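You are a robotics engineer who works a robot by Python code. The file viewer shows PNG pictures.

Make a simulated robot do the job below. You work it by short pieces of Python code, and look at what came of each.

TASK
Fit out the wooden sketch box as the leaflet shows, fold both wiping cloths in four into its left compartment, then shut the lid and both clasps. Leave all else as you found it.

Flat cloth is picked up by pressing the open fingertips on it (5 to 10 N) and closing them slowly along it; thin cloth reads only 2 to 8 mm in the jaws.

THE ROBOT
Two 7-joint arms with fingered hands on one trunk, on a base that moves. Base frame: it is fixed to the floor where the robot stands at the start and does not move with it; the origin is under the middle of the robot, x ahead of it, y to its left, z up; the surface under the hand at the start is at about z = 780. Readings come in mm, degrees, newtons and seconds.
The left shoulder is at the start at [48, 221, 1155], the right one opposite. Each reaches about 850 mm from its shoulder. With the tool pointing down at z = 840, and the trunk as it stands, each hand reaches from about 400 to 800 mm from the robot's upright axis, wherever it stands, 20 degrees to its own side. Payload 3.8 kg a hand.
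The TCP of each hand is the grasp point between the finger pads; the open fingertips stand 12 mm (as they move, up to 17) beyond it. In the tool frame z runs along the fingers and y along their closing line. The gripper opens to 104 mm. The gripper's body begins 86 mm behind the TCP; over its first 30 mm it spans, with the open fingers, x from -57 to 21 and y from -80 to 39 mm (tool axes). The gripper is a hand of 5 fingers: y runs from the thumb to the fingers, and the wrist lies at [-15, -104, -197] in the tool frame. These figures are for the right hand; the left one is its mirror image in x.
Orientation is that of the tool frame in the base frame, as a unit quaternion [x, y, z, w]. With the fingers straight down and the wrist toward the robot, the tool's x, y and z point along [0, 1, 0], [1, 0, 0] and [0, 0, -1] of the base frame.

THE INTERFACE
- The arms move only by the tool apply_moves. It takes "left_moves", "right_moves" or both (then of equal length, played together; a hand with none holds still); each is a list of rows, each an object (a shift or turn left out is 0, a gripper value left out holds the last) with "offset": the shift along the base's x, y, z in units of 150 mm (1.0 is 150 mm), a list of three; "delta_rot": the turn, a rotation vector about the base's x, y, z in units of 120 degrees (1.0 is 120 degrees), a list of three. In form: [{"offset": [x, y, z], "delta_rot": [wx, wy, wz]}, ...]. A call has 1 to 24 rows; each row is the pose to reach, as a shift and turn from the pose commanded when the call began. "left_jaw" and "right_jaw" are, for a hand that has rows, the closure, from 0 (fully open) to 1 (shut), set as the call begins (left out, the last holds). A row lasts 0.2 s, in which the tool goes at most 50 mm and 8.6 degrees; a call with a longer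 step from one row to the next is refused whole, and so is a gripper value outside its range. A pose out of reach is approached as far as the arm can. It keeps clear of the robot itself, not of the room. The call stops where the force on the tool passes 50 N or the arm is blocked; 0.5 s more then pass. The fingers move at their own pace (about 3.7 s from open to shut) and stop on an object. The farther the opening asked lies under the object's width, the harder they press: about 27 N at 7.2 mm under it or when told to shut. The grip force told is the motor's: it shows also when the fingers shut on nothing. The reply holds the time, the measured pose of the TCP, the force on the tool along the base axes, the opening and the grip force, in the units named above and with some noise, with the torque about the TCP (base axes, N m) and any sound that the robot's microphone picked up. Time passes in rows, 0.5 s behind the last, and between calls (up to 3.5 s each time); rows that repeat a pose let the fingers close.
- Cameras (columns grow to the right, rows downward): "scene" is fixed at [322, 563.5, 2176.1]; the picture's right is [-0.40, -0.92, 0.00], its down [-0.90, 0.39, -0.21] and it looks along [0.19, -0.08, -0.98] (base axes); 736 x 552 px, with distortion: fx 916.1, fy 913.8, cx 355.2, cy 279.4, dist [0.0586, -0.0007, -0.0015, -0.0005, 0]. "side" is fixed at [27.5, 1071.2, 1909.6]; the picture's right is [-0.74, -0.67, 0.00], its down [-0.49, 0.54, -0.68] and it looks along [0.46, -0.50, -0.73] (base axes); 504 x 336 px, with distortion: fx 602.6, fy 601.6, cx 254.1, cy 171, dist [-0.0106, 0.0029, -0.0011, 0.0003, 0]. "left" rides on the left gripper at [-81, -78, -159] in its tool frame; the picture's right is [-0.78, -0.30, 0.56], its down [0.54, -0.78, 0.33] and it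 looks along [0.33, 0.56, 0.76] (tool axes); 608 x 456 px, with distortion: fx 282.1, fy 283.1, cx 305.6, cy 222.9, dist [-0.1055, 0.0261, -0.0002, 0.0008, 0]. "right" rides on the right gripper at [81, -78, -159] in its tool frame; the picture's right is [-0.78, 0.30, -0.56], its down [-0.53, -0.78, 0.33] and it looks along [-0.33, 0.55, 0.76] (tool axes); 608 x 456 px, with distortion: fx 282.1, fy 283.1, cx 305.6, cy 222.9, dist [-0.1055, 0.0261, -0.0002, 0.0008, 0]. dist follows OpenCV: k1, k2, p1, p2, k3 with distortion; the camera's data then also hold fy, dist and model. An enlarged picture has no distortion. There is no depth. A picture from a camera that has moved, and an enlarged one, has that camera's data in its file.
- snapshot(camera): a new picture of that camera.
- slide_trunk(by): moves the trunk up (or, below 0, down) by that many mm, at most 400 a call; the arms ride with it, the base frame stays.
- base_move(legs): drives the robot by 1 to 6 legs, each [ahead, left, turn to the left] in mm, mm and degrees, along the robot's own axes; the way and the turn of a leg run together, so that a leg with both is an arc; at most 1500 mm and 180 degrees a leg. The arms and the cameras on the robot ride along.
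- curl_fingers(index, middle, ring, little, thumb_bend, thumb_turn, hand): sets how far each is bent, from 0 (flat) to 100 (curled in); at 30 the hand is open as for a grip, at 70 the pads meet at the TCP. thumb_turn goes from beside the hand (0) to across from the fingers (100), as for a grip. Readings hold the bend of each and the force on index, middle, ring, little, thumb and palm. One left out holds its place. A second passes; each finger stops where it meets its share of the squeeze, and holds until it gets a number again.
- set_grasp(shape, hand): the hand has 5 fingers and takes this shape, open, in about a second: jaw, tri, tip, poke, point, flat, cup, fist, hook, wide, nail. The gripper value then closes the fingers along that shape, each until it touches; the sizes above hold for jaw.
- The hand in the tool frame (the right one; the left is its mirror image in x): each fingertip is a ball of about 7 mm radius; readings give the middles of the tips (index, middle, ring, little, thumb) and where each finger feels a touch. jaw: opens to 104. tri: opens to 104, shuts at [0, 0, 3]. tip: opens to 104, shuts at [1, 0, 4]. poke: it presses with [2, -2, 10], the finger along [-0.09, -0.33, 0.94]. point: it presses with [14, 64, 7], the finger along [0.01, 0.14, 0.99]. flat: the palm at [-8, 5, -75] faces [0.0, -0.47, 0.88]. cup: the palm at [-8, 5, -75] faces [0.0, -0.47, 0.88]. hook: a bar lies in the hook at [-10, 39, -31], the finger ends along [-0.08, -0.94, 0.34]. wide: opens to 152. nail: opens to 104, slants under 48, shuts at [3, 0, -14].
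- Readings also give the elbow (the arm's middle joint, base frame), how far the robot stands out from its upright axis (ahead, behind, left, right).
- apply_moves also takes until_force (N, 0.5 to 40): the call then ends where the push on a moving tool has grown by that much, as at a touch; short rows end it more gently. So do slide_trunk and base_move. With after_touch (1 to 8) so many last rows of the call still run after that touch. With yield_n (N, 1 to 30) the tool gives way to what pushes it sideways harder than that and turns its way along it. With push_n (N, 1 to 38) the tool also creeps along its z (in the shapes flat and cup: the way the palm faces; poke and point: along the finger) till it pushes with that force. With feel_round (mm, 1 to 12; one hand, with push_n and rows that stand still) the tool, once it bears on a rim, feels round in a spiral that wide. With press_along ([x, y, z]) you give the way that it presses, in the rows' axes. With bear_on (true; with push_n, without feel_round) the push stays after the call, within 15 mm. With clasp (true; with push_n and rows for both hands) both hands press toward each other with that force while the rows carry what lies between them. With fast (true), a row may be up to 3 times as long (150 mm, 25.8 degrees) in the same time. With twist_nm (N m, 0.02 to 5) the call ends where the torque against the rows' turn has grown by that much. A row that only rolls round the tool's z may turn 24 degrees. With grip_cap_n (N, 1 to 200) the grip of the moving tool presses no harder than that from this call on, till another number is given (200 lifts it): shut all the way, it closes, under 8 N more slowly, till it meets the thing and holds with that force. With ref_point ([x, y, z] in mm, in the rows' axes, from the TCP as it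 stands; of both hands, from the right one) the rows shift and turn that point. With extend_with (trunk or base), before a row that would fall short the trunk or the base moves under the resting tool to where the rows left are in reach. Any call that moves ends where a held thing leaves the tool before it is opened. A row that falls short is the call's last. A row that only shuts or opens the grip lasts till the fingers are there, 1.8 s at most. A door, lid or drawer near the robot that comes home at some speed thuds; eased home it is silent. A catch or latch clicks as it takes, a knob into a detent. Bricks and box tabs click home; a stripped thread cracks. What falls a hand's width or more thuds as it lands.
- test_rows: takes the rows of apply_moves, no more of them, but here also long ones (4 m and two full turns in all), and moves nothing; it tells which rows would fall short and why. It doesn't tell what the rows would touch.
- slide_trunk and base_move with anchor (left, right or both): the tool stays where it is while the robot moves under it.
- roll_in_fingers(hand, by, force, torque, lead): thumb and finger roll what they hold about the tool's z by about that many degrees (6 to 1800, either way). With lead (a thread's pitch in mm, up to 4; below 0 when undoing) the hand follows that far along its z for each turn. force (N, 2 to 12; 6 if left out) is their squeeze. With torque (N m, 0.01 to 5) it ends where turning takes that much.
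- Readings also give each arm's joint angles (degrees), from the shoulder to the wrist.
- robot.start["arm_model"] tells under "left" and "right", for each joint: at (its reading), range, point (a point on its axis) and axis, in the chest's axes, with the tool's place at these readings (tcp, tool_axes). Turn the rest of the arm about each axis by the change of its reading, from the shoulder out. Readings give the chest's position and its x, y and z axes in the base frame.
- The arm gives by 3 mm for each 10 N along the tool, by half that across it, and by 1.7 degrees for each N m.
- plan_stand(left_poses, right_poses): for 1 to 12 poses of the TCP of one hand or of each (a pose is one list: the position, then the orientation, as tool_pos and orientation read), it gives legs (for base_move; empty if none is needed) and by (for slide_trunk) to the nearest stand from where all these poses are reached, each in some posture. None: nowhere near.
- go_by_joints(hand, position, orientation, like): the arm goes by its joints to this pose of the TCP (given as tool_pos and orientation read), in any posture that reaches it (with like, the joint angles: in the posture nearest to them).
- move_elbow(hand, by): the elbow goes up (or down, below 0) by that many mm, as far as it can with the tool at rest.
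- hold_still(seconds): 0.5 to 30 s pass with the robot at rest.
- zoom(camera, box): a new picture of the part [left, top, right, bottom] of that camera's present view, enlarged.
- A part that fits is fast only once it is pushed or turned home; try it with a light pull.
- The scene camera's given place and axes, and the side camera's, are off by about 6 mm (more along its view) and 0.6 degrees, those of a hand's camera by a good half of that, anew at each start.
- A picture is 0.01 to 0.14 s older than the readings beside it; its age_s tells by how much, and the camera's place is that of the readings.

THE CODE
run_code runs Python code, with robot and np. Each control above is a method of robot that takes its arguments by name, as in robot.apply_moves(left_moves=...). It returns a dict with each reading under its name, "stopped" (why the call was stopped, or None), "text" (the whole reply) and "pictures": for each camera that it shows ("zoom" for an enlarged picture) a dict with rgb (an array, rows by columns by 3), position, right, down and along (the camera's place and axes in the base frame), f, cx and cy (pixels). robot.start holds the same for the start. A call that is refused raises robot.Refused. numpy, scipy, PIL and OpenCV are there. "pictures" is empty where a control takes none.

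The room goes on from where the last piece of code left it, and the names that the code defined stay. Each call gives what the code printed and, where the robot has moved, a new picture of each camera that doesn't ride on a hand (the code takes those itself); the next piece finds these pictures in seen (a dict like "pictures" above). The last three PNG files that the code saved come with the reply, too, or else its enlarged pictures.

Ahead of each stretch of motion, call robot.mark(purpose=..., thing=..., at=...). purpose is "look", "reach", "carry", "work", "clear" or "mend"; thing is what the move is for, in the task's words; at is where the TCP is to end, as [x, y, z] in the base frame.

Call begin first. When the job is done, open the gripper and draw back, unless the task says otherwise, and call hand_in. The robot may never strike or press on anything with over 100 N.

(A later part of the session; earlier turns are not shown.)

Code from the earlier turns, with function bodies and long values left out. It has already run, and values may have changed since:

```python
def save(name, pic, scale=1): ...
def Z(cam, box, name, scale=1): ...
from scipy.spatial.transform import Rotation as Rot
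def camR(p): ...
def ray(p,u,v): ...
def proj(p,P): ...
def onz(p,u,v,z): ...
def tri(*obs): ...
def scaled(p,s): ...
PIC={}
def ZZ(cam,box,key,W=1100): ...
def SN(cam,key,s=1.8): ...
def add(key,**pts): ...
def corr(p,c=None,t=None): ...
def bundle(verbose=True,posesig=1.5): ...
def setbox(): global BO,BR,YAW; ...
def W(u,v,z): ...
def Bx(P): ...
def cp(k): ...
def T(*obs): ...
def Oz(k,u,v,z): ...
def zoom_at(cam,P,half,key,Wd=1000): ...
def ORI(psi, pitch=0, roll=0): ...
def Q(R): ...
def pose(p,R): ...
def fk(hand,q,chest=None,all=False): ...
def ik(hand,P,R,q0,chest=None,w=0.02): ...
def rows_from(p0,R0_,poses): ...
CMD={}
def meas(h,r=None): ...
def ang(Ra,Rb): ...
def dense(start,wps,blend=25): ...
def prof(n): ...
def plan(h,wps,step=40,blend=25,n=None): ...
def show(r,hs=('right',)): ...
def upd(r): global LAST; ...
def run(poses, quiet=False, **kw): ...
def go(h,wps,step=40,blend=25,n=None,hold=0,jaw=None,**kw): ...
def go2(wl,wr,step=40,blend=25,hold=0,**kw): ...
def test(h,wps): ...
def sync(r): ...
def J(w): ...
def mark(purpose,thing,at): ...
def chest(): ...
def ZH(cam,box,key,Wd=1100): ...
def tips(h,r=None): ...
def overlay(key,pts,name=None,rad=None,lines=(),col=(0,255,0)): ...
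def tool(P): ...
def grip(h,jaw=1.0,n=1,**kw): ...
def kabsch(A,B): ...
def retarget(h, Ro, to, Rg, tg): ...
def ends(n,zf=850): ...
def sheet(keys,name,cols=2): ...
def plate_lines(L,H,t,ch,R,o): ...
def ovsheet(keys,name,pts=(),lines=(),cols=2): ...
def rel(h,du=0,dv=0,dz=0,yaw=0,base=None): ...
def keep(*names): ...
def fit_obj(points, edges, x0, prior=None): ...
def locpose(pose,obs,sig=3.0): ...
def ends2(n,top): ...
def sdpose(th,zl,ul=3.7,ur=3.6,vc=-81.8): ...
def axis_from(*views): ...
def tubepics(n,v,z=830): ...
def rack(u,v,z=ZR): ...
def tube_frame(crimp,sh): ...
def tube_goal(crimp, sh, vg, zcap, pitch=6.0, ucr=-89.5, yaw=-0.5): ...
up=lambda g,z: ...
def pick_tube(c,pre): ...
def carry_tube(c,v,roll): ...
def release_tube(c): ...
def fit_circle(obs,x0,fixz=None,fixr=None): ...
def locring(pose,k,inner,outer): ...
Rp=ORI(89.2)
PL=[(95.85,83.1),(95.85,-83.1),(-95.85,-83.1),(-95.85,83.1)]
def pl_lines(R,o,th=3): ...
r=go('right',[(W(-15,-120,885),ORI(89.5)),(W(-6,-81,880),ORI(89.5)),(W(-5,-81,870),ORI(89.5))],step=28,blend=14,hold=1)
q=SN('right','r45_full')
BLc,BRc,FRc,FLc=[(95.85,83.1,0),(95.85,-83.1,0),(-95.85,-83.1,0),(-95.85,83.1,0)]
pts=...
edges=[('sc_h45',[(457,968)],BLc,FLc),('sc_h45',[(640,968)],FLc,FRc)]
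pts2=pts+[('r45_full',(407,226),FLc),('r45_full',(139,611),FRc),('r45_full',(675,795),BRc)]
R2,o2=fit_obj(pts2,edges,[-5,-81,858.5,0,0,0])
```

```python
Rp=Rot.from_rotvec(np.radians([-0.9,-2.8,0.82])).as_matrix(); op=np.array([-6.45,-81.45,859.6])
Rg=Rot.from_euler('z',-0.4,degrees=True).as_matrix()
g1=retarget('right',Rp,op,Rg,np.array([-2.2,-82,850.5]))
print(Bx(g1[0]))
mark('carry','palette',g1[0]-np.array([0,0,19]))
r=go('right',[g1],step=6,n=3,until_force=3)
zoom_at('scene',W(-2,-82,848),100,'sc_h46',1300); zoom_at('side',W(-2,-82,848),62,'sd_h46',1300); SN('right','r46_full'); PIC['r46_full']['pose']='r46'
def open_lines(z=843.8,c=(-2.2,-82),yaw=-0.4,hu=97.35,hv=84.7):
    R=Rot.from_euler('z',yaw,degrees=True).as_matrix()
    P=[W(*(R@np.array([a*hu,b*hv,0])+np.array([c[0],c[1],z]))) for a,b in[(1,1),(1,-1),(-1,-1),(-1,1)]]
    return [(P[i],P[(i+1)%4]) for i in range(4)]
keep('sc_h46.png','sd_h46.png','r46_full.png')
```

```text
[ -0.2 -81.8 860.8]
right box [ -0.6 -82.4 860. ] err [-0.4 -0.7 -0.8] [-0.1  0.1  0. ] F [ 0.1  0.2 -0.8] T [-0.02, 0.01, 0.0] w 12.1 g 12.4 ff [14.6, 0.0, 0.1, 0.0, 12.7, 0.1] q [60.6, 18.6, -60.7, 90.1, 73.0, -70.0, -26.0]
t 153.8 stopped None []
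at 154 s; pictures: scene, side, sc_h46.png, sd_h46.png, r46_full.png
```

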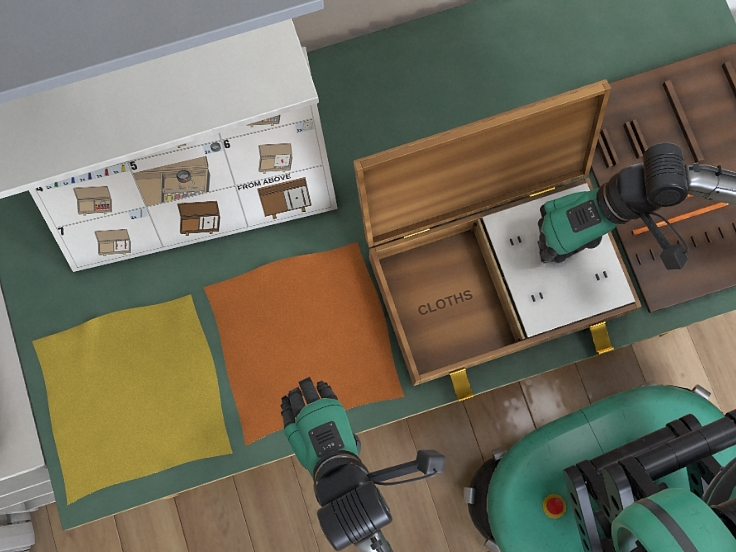

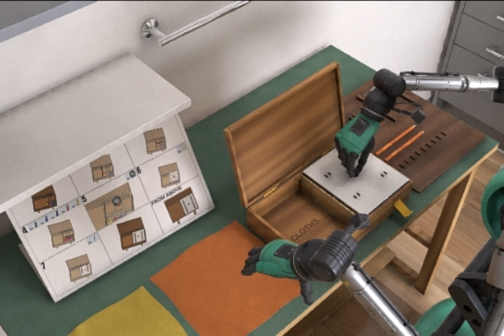

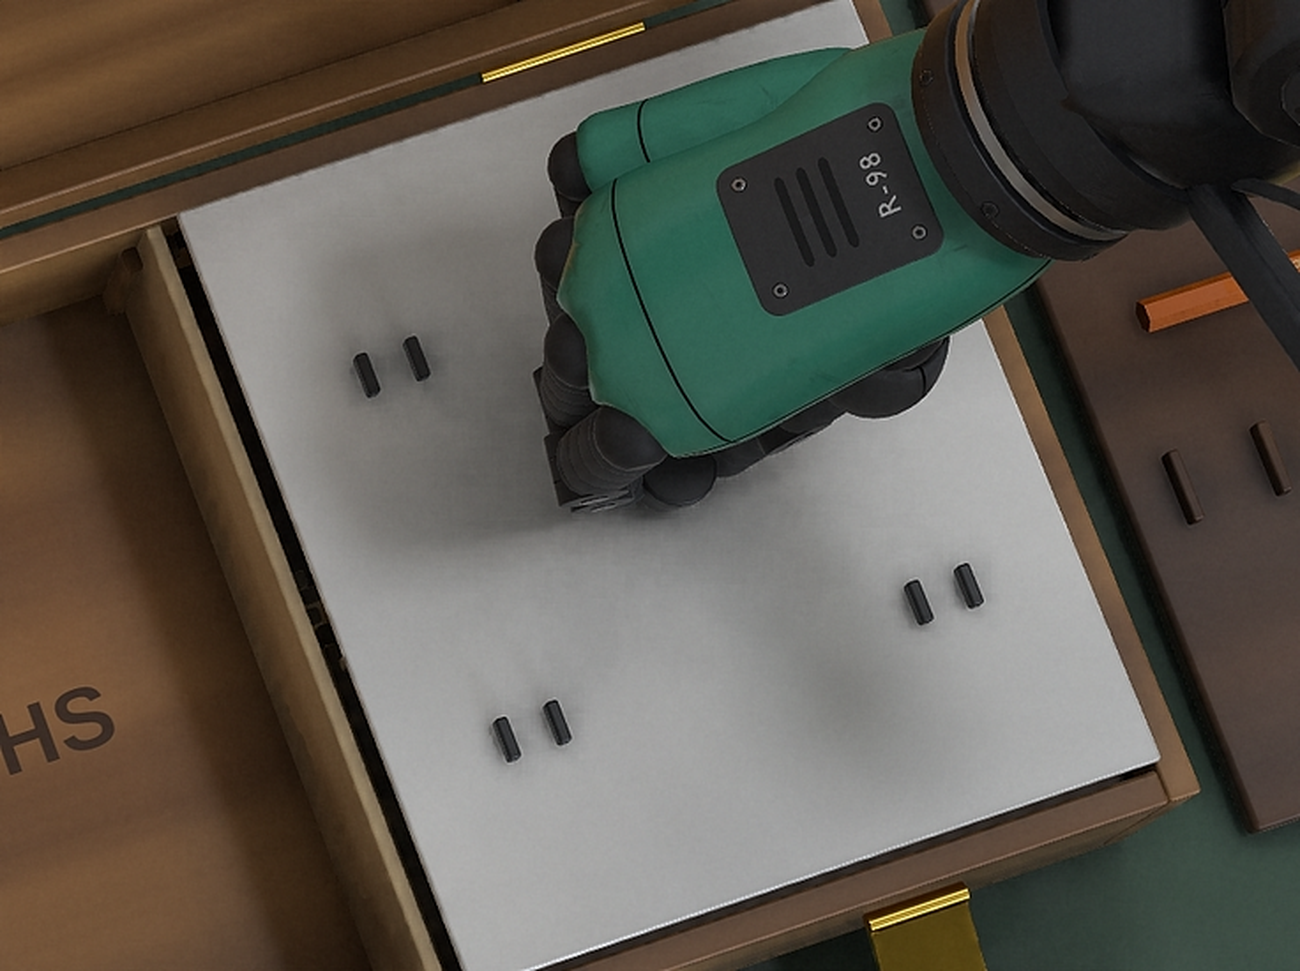

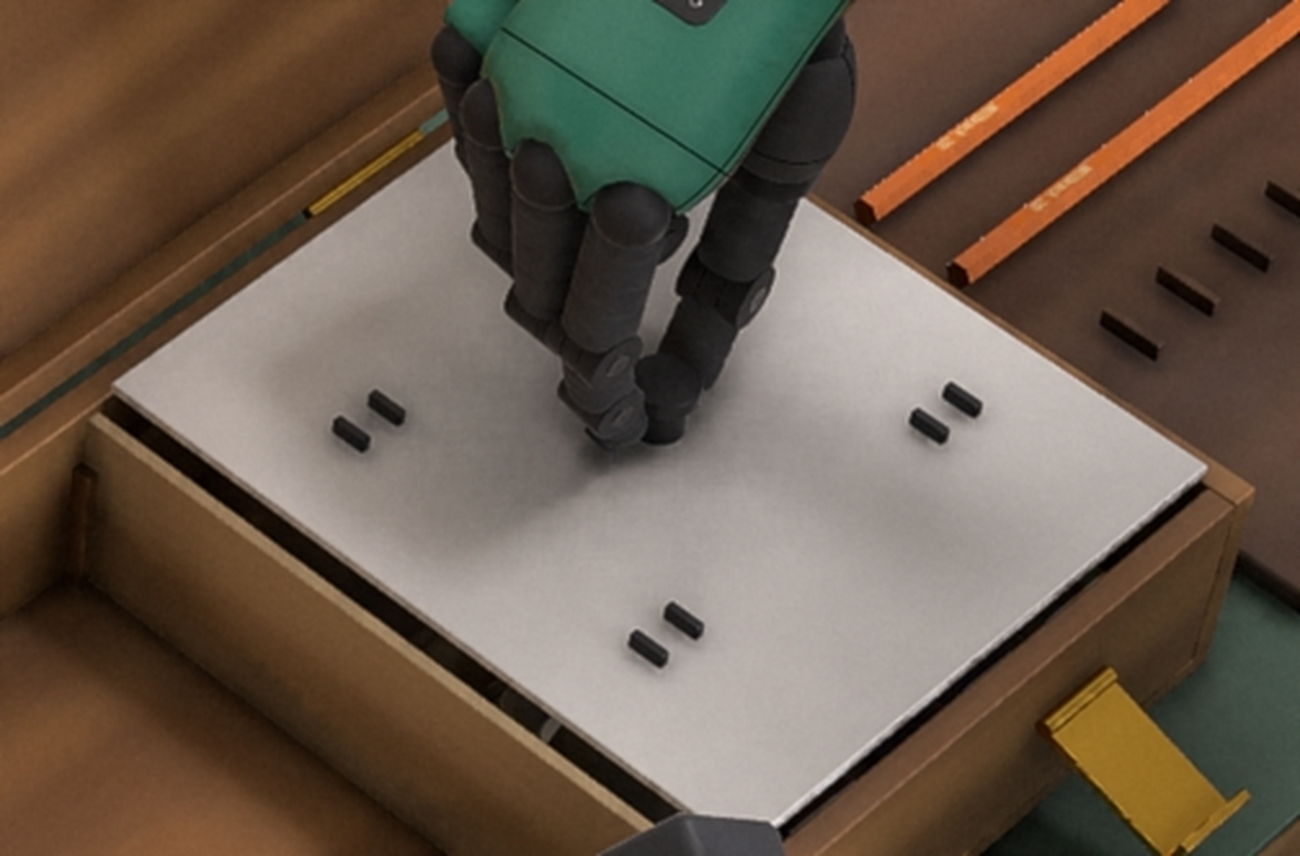

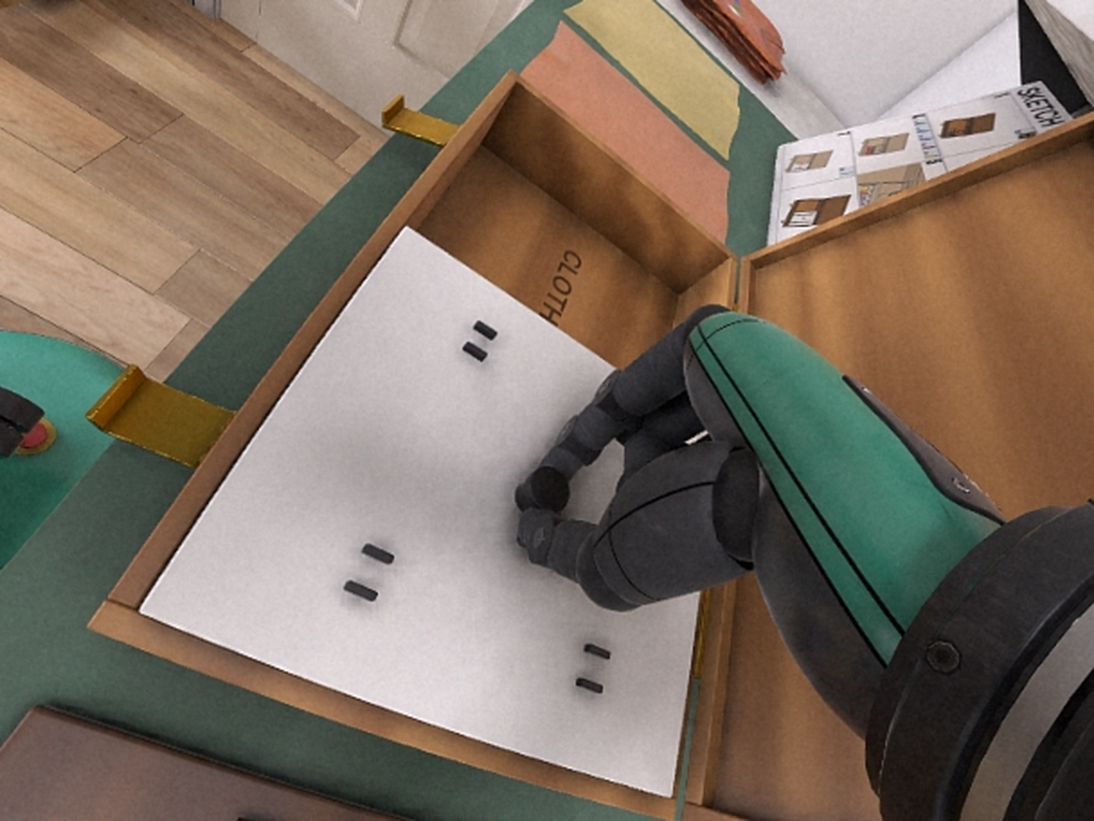

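```python
pts=[('sc_h46',(177.5,215),BLc),('sc_h46',(1160,761),FRc),
     ('sd_h46',(112,384),BLc),('sd_h46',(1207,468),FRc)]
edges=[('sc_h46',[(464,968)],BLc,FLc),('sc_h46',[(527,968)],FLc,FRc),('sc_h46',[(851,1)],BRc,FRc)]
R1,o1=fit_obj(pts,edges,[-2,-82,850,0,0,0])
pts2=pts+[('r46_full',(407,226),FLc),('r46_full',(139,611),FRc),('r46_full',(675,795),BRc)]
R2,o2=fit_obj(pts2,edges,[-2,-82,850,0,0,0])
print('inner FR', T(('sc_h46',1159,772),('sd_h46',1201,484)), Oz('sc_h46',1159,772,843.8), Oz('r46_full',136,607,843.8))
print('outer FR', T(('sc_h46',1199,793),('sd_h46',1254,489)),Oz('sc_h46',1199,793,843.8), Oz('r46_full',87,627,843.8))
print('div back-right top', T(('sc_h46',160,227),('sd_h46',100,412)), Oz('sc_h46',160,227,841.5), Oz('sc_h46',441,968,841.5))
for k in ['sc_h46','sd_h46','r46_full']:
    overlay(k,[],k+'_o.png',lines=open_lines())
keep('sc_h46_o.png','sd_h46_o.png','r46_full_o.png')
```

```text
fit t [ -2.1 -83.3 849.4] rot [0.34, 0.64, -0.54] res [ 0.3 -0.6  0.2 -0.   0.1 -0.   0.2  0.3 -0.2  0.1 -0.1  0.1 -0.   0.6  0.2]
fit t [ -2.1 -82.7 850.6] rot [-0.12, -0.11, -0.33] res [ 0.4 -0.1  0.1  0.2  0.1 -0.   0.6  0.2  0.2  0.5 -0.2  0.3 -0.4 -0.2 -0.1  0.   0.2 -0.  -0.3 -0.4 -0.3  0.4  1.  -0. ]
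inner FR (array([ -99.6, -165.6,  844.8]), [1.1, 1.1]) [-100.4 -166.5  843.8] [-100.5 -165.   843.8]
outer FR (array([-107.9, -173.1,  844.1]), [0.0, 0.0]) [-107.9 -173.3  843.8] [-107.9 -173.4  843.8]
div back-right top (array([ 94. ,   2.9, 843. ]), [0.2, 0.2]) [ 94.4   2.7 841.5] [-89.5   3.5 841.5]
at 154 s; pictures: sc_h46_o.png, sd_h46_o.png, r46_full_o.png
```

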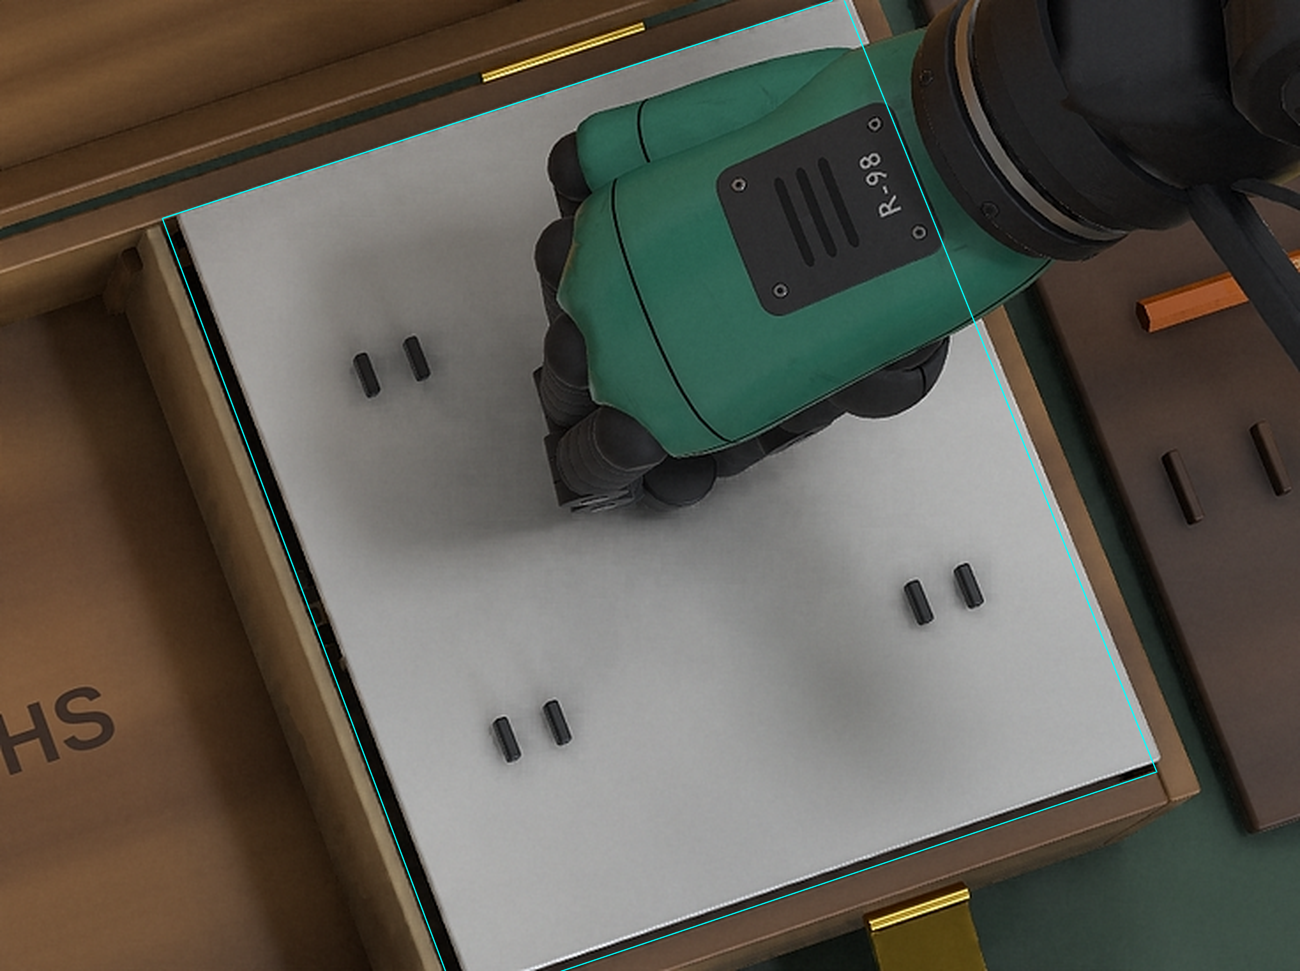

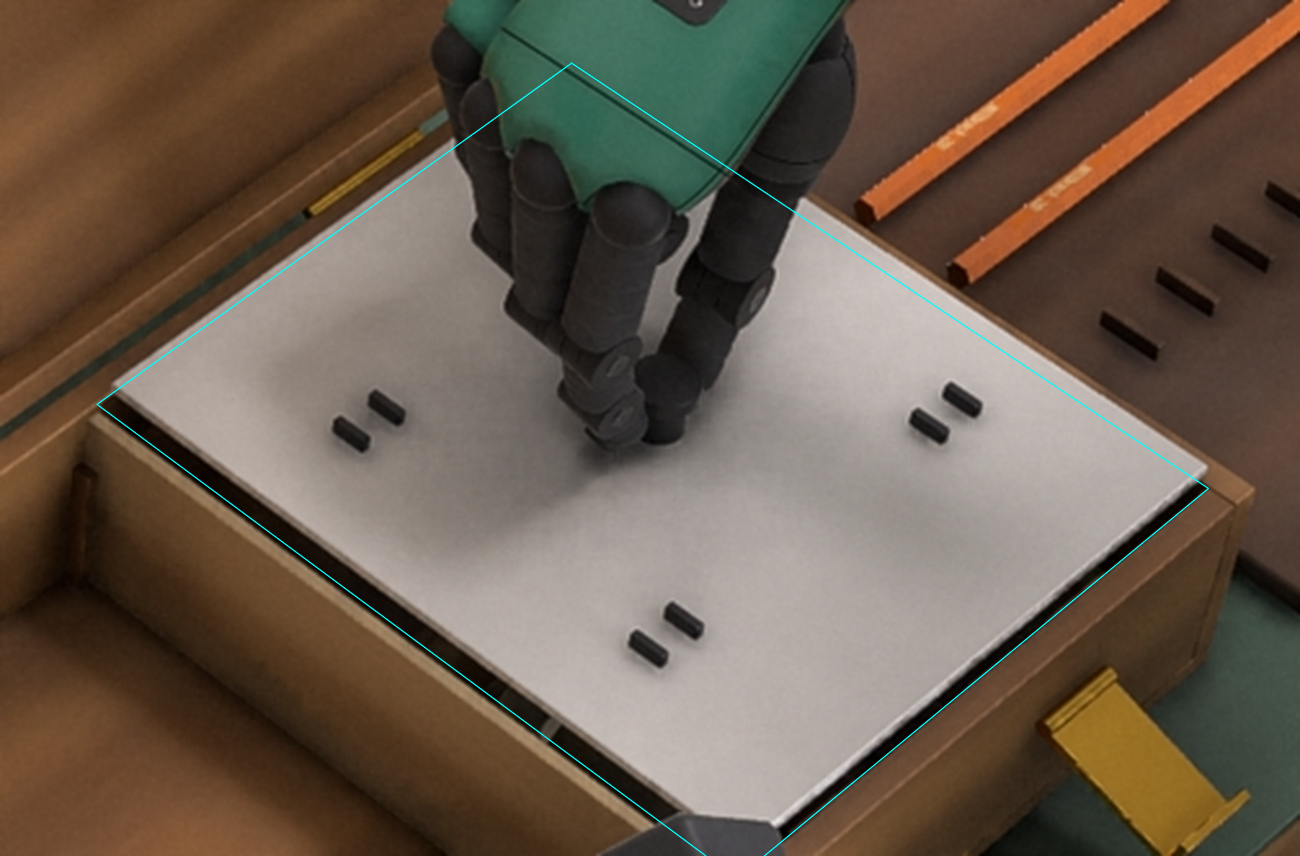

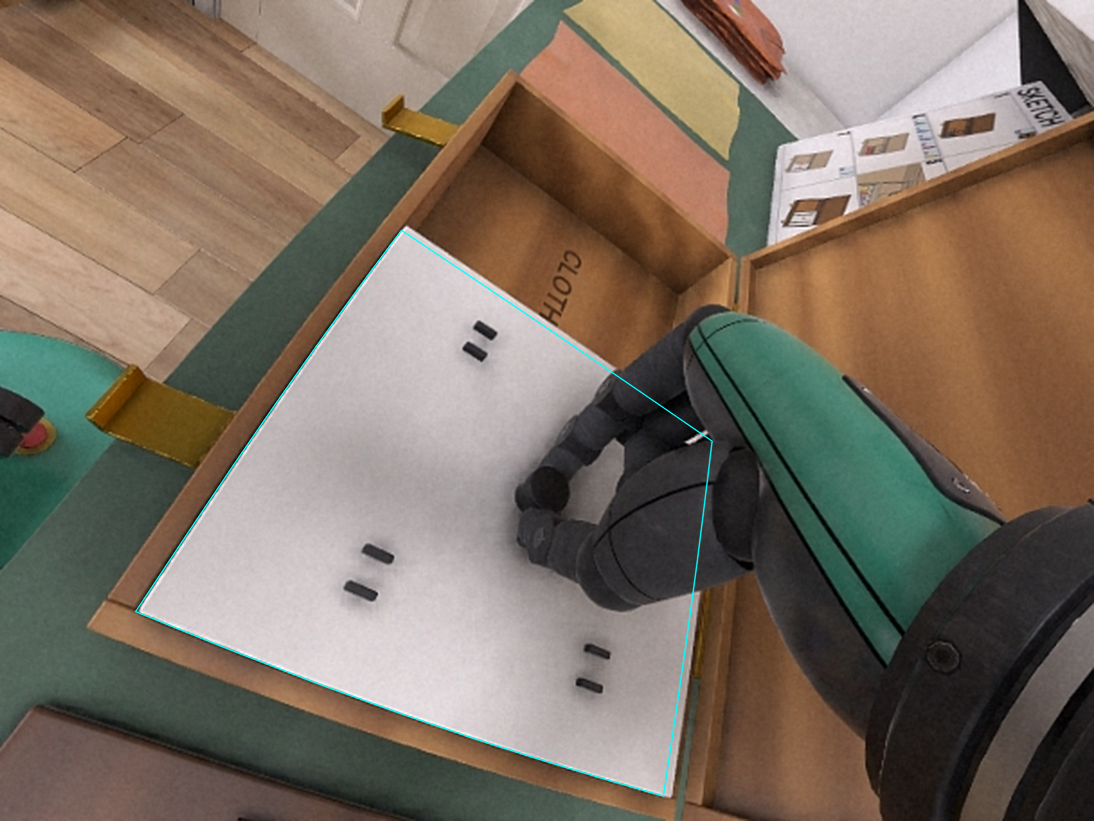

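```python
a=rel('right',-0.3,1.3,-2); b=rel('right',-0.3,1.3,-21)
r=run({'right':[a]+[up(a,-z) for z in (2,4,6,9,12,15,17,19,20.5)]},until_force=2.5)
zoom_at('scene',W(-2,-82,838),105,'sc_h47',1300); zoom_at('side',W(-2,-82,838),62,'sd_h47',1300); SN('right','r47_full'); PIC['r47_full']['pose']='r47'
keep('sc_h47.png','sd_h47.png','r47_full.png')
```

```text
right box [ -0.2 -80.4 841.4] err [0. 0. 0.] [0. 0. 0.] F [ 0.1  0.  -0.9] T [-0.01, 0.0, 0.0] w 12.1 g 12.9 ff [14.7, 0.1, 0.1, 0.0, 12.9, 0.1] q [59.2, 18.1, -61.4, 88.5, 72.0, -68.3, -27.4]
t 156.5 stopped stopped in row 10 (right hand): the force on the tool changed by as much as was asked; the commanded pose now lies on the row's line, as far along as the tool got []
at 156 s; pictures: scene, side, sc_h47.png, sd_h47.png, r47_full.png
```

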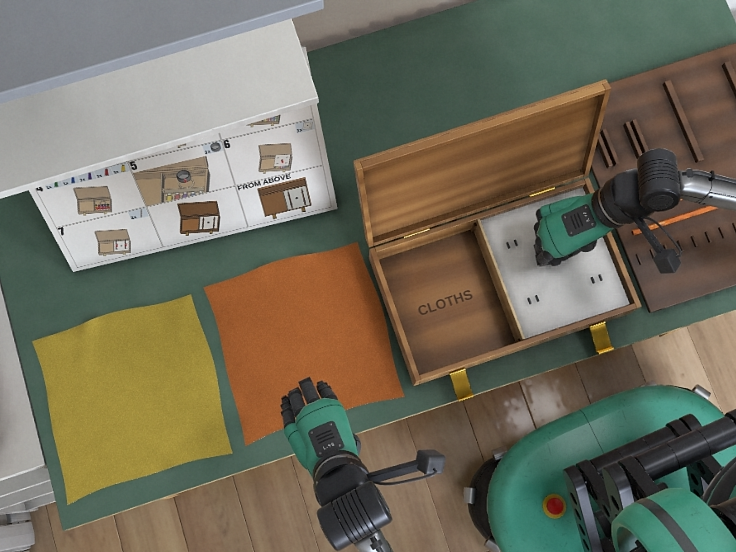

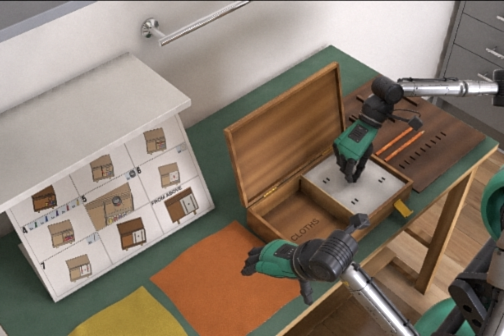

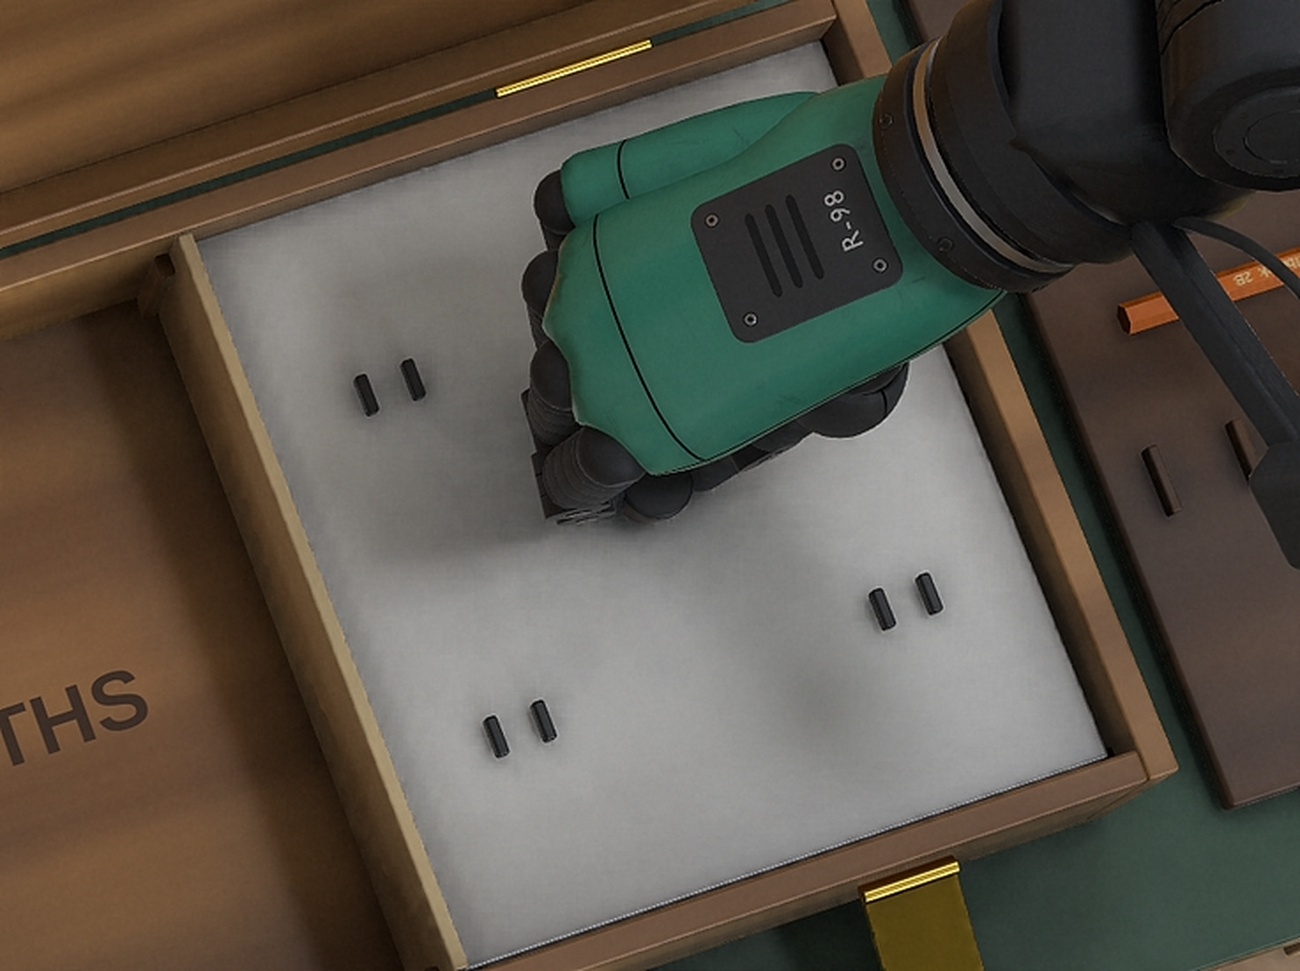

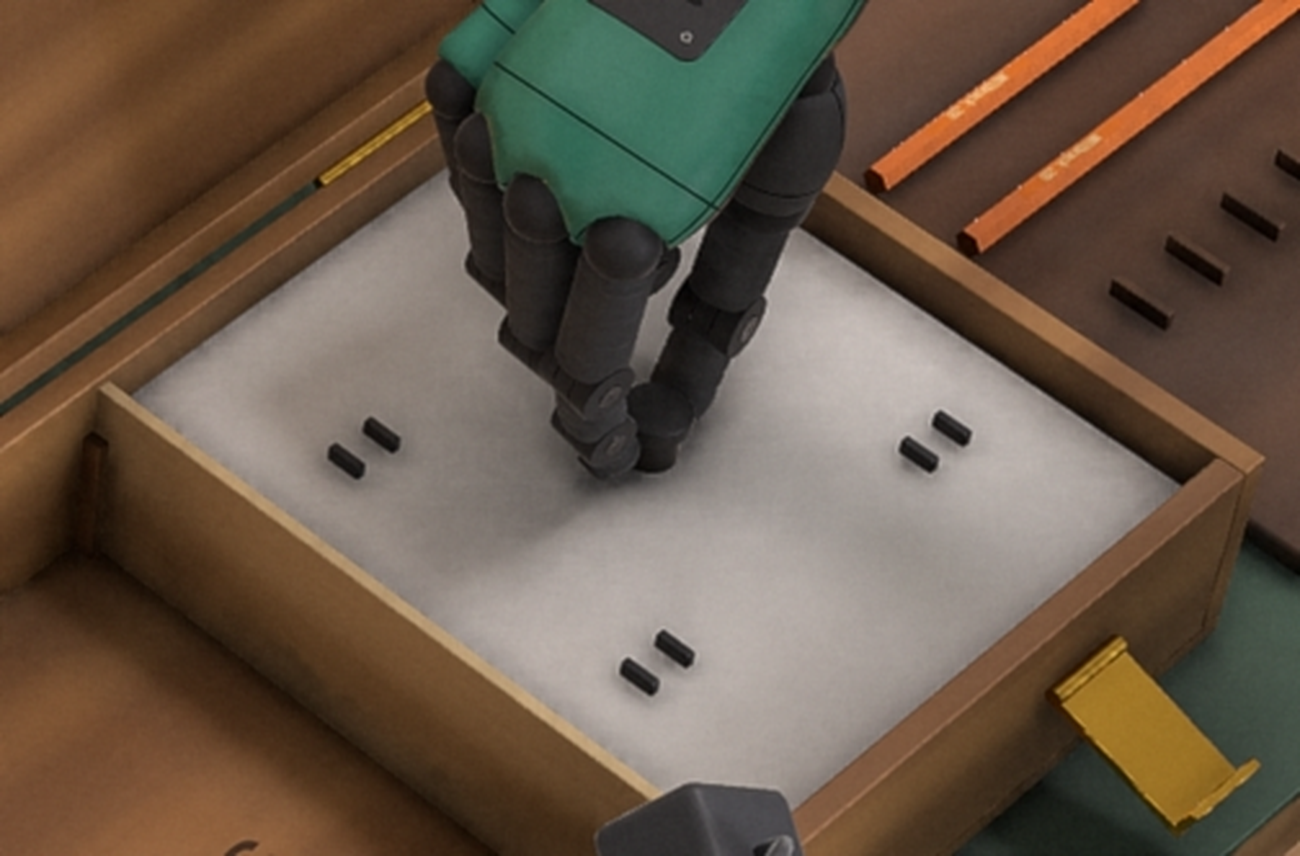

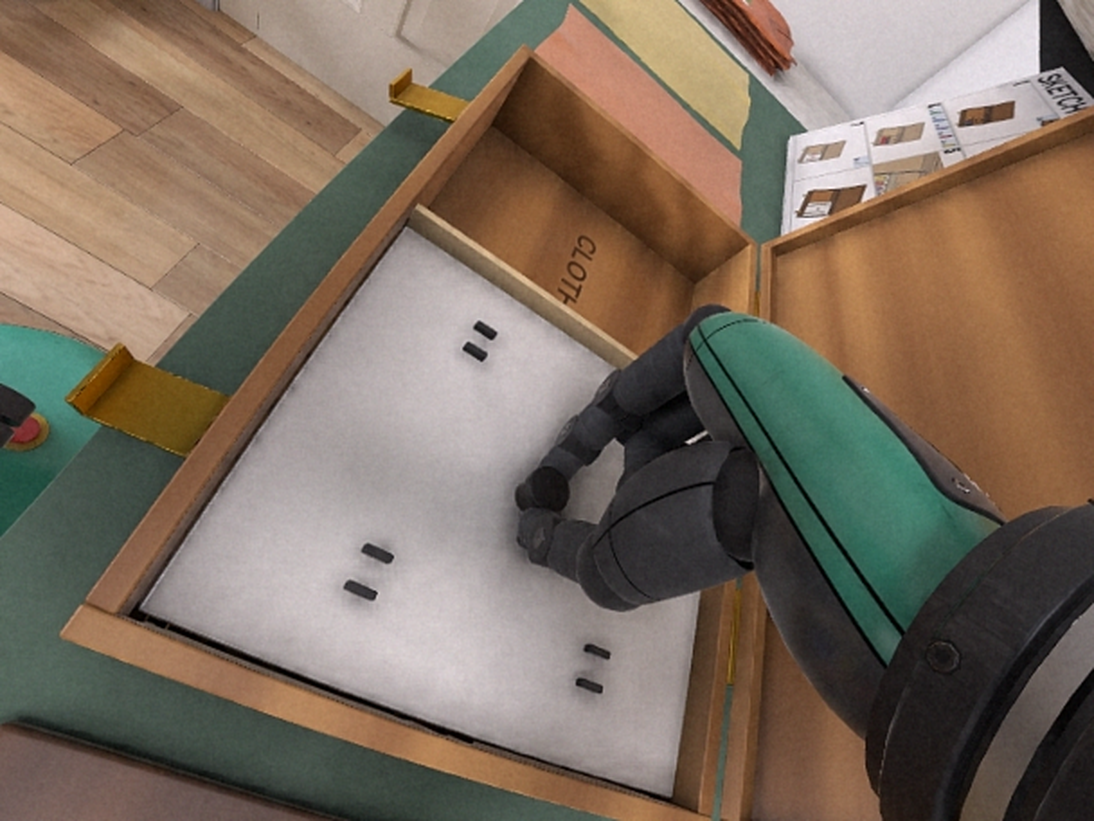

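```python
mark('clear','palette',W(0,-81,880))
r=grip('right',J(30),n=1)
mark('reach','pencil',W(36.5,-304,800))
r=go('right',[(W(0,-82,885),ORI(89)),(W(15,-200,895),ORI(45)),(W(36.5,-304,860),ORI(-0.9))])
r=robot.set_grasp(shape='nail',hand='right'); upd(r); print(r['right_fingertips'])
r=go('right',[(W(36.5,-304,820),ORI(-0.9))],n=8,jaw=J(19)); print(r['right_fingertips'])
zoom_at('scene',W(20,-304,800),80,'sc_p1',1200); zoom_at('side',W(20,-304,830),50,'sd_p1',1200); SN('right','r48_full'); PIC['r48_full']['pose']='r48'
keep('sc_p1.png','sd_p1.png','r48_full.png')
```

```text
right box [ -0.6 -81.1 841.1] err [-0.4 -0.7 -0.3] [-0.   0.  -0.1] F [0.  0.5 0.7] T [-0.04, 0.01, -0.01] w 35.5 g 0.1 ff [0.0, 0.0, 0.0, 0.1, 0.7, 0.0] q [59.1, 18.3, -61.4, 88.7, 72.0, -68.3, -27.4]
t 158.0 stopped None []
[[-0.6, 23.4, 4.5], [-8.7, -3.7, -47.8], [-25.2, -7.1, -56.8], [-36.7, -8.3, -63.5], [-0.1, -26.4, 3.7]]
right box [  36.5 -304.7  859.1] err [-0.1 -0.7 -0.9] [-0.  -0.3 -0.2] F [0.2 0.3 0.2] T [-0.04, 0.04, -0.03] w 28.9 g 0.1 ff [0.0, 0.1, 0.0, 0.0, 0.1, 0.1] q [43.0, 45.4, -49.8, 122.6, 24.3, -87.5, 61.8]
t 161.6 stopped None []
[[-0.2, 56.4, 2.8], [-9.0, -3.6, -46.8], [-24.7, -7.7, -54.7], [-36.0, -8.3, -62.0], [0.5, -58.0, 2.8]]
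right box [  36.4 -305.   819.4] err [-0.2 -0.9 -0.6] [ 0.1 -0.2 -0.1] F [ 0.1  0.  -0.1] T [0.0, 0.01, 0.0] w 18.7 g 0.1 ff [0.0, 0.1, 0.0, 0.1, 0.0, 0.0] q [39.4, 45.1, -51.9, 119.6, 20.0, -82.2, 62.8]
t 164.7 stopped None []
[[3.1, 12.5, -15.7], [-8.4, -4.0, -49.4], [-25.2, -7.5, -56.7], [-36.0, -8.6, -62.8], [2.7, -16.5, -16.7]]
at 165 s; pictures: scene, side, sc_p1.png, sd_p1.png, r48_full.png
```

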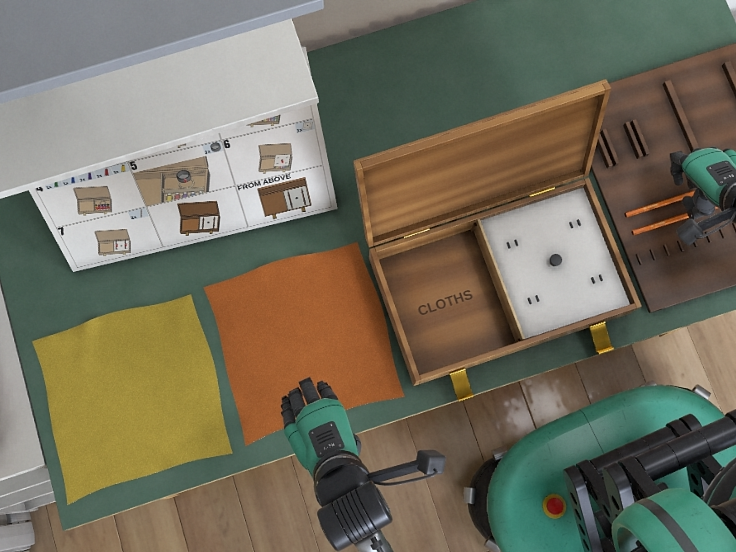

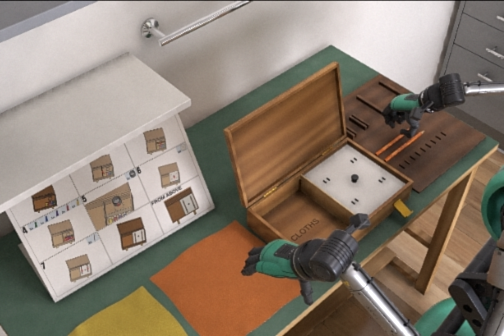

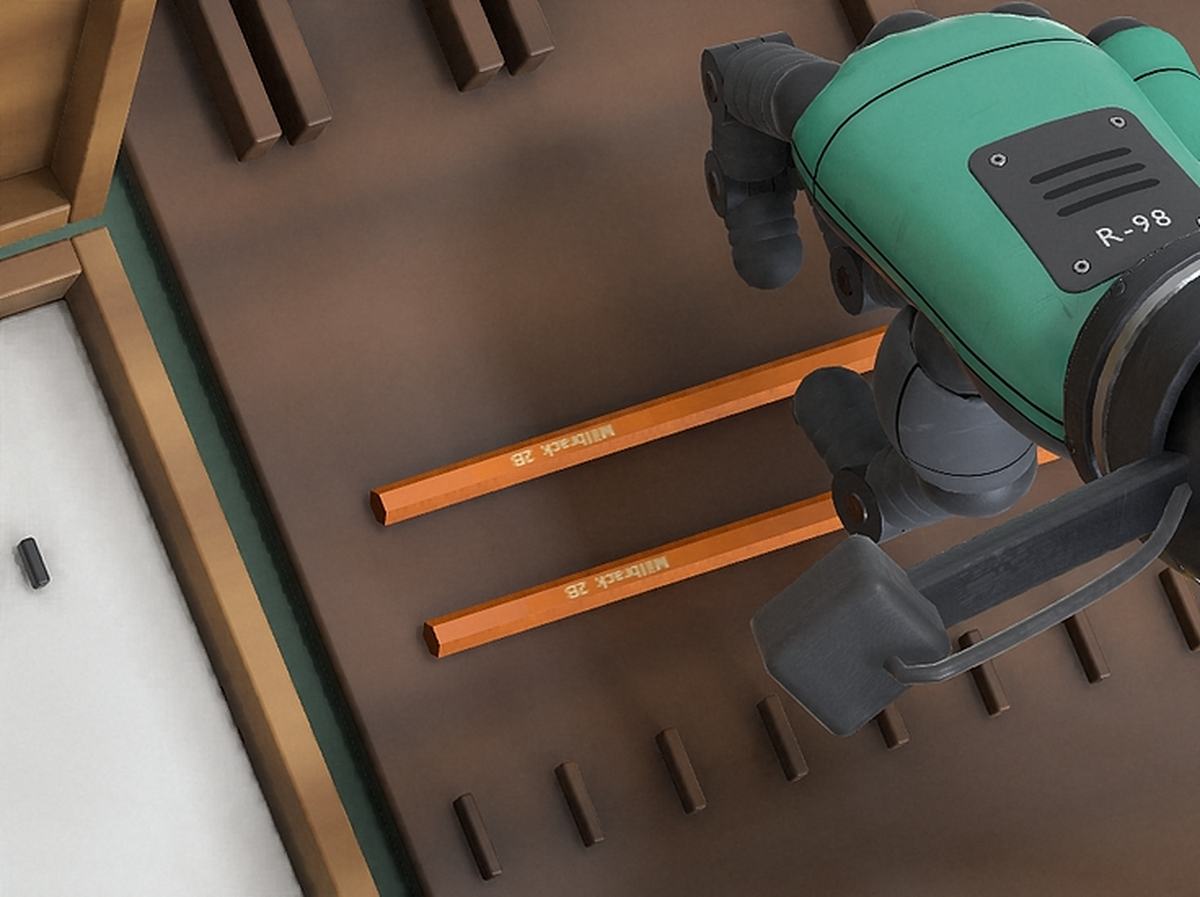

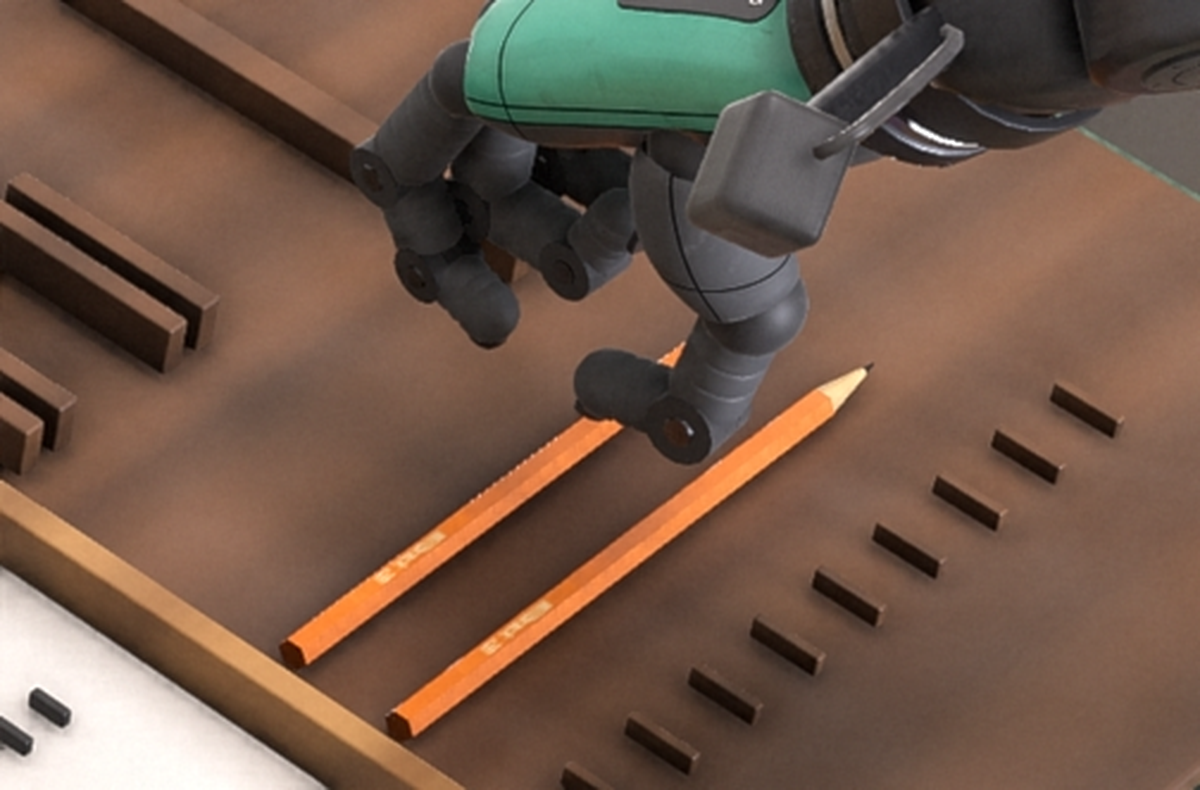

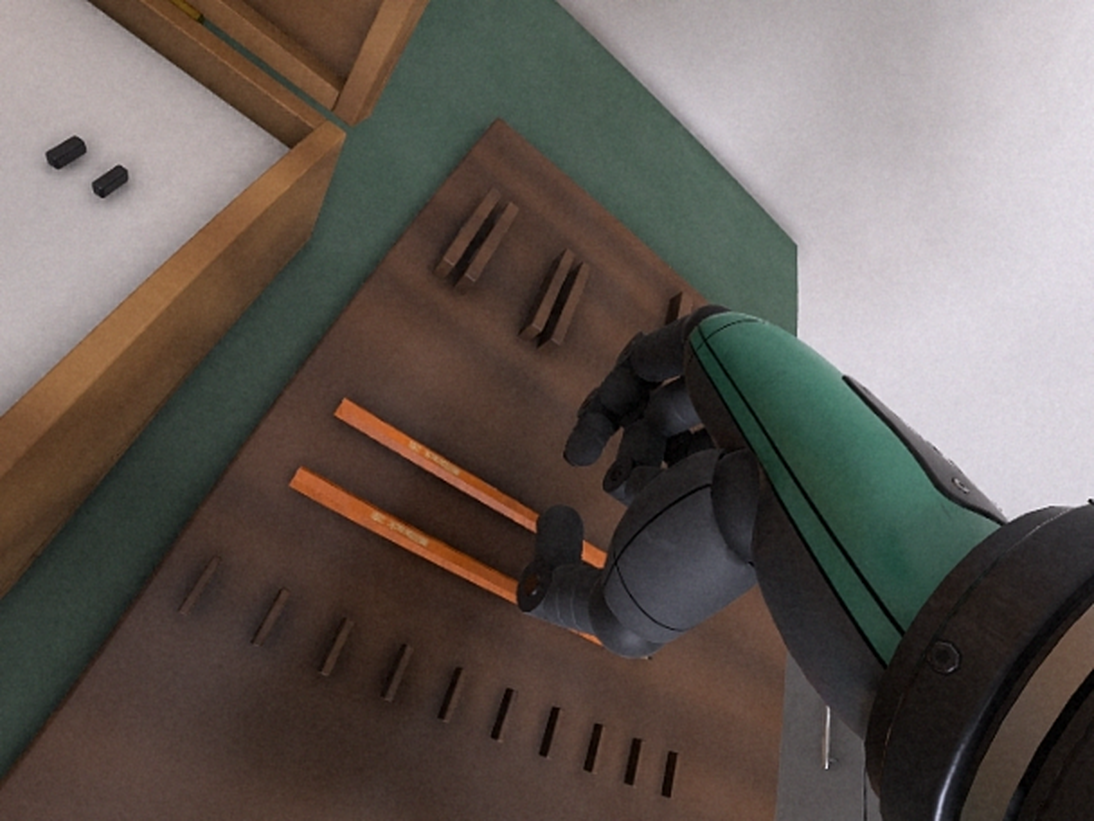

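```python
print('thumb IP',T(('sc_p1',857,503),('sd_p1',678,431),('r48_full',533,590)))
print('index DIP',T(('sc_p1',715,182),('sd_p1',415,275)))
print('index PIP',T(('sc_p1',712,75),('sd_p1',370,172)))
print('thumb tip',T(('sc_p1',833,403),('sd_p1',605,383),('r48_full',560,527)))
print('index tip',T(('sc_p1',765,257),('sd_p1',487,313),('r48_full',583,445)))
print('middle DIP',T(('sc_p1',845,275),('sd_p1',565,270),('r48_full',618,478)))
print('butt1',T(('sc_p1',379,508),('sd_p1',292,655),('r48_full',339,408)))
print('butt2',T(('sc_p1',432,640),('sd_p1',398,725),('r48_full',295,477)))
print('tip2',Oz('sd_p1',872,364,794.3))
for uv in [(463,795),(563,763),(665,730),(768,697),(969,631)]: print('rib back end',Oz('sc_p1',*uv,795))
print('rib',T(('sc_p1',463,797),('r48_full',215,558)),T(('sc_p1',665,730),('r48_full',348,618),('sd_p1',692,668)))
print(tips('right'))
zoom_at('scene',W(-2,-82,835),100,'sc_pl',1300); zoom_at('side',W(-2,-82,835),58,'sd_pl',1300)
keep('sc_pl.png','sd_pl.png')
```

```text
thumb IP (array([  -1.9, -298.4,  839.9]), [1.5, 0.9, 2.4])
index DIP (array([  71.3, -297.8,  838.5]), [0.3, 0.3])
index PIP (array([  87.8, -297.1,  859.1]), [0.6, 0.6])
thumb tip (array([  21.1, -304.1,  835.2]), [0.7, 0.8, 1.3])
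index tip (array([  54.2, -303.9,  834.5]), [1.0, 0.3, 1.2])
middle DIP (array([  41.6, -311.4,  850.1]), [2.0, 0.7, 2.2])
butt1 (array([  38.2, -225.1,  790.9]), [0.6, 0.9, 0.9])
butt2 (array([   8. , -224.4,  791.7]), [0.7, 0.9, 1.2])
tip2 [   5.1 -394.2  794.3]
rib back end [ -25.1 -215.9  795. ]
rib back end [ -25.5 -238.   795. ]
rib back end [ -25.8 -260.6  795. ]
rib back end [ -26.2 -283.5  795. ]
rib back end [ -26.7 -328.4  795. ]
rib (array([ -25.9, -216.9,  792. ]), [0.8, 0.8]) (array([ -31.7, -256.4,  817.9]), [5.6, 2.8, 7.2])
[[533.6 -45.2 835.2]
 [515.9 -55.  868.8]
 [510.7 -71.4 876. ]
 [508.5 -82.  882.1]
 [504.7 -42.7 836. ]]
at 165 s; pictures: sc_pl.png, sd_pl.png
```

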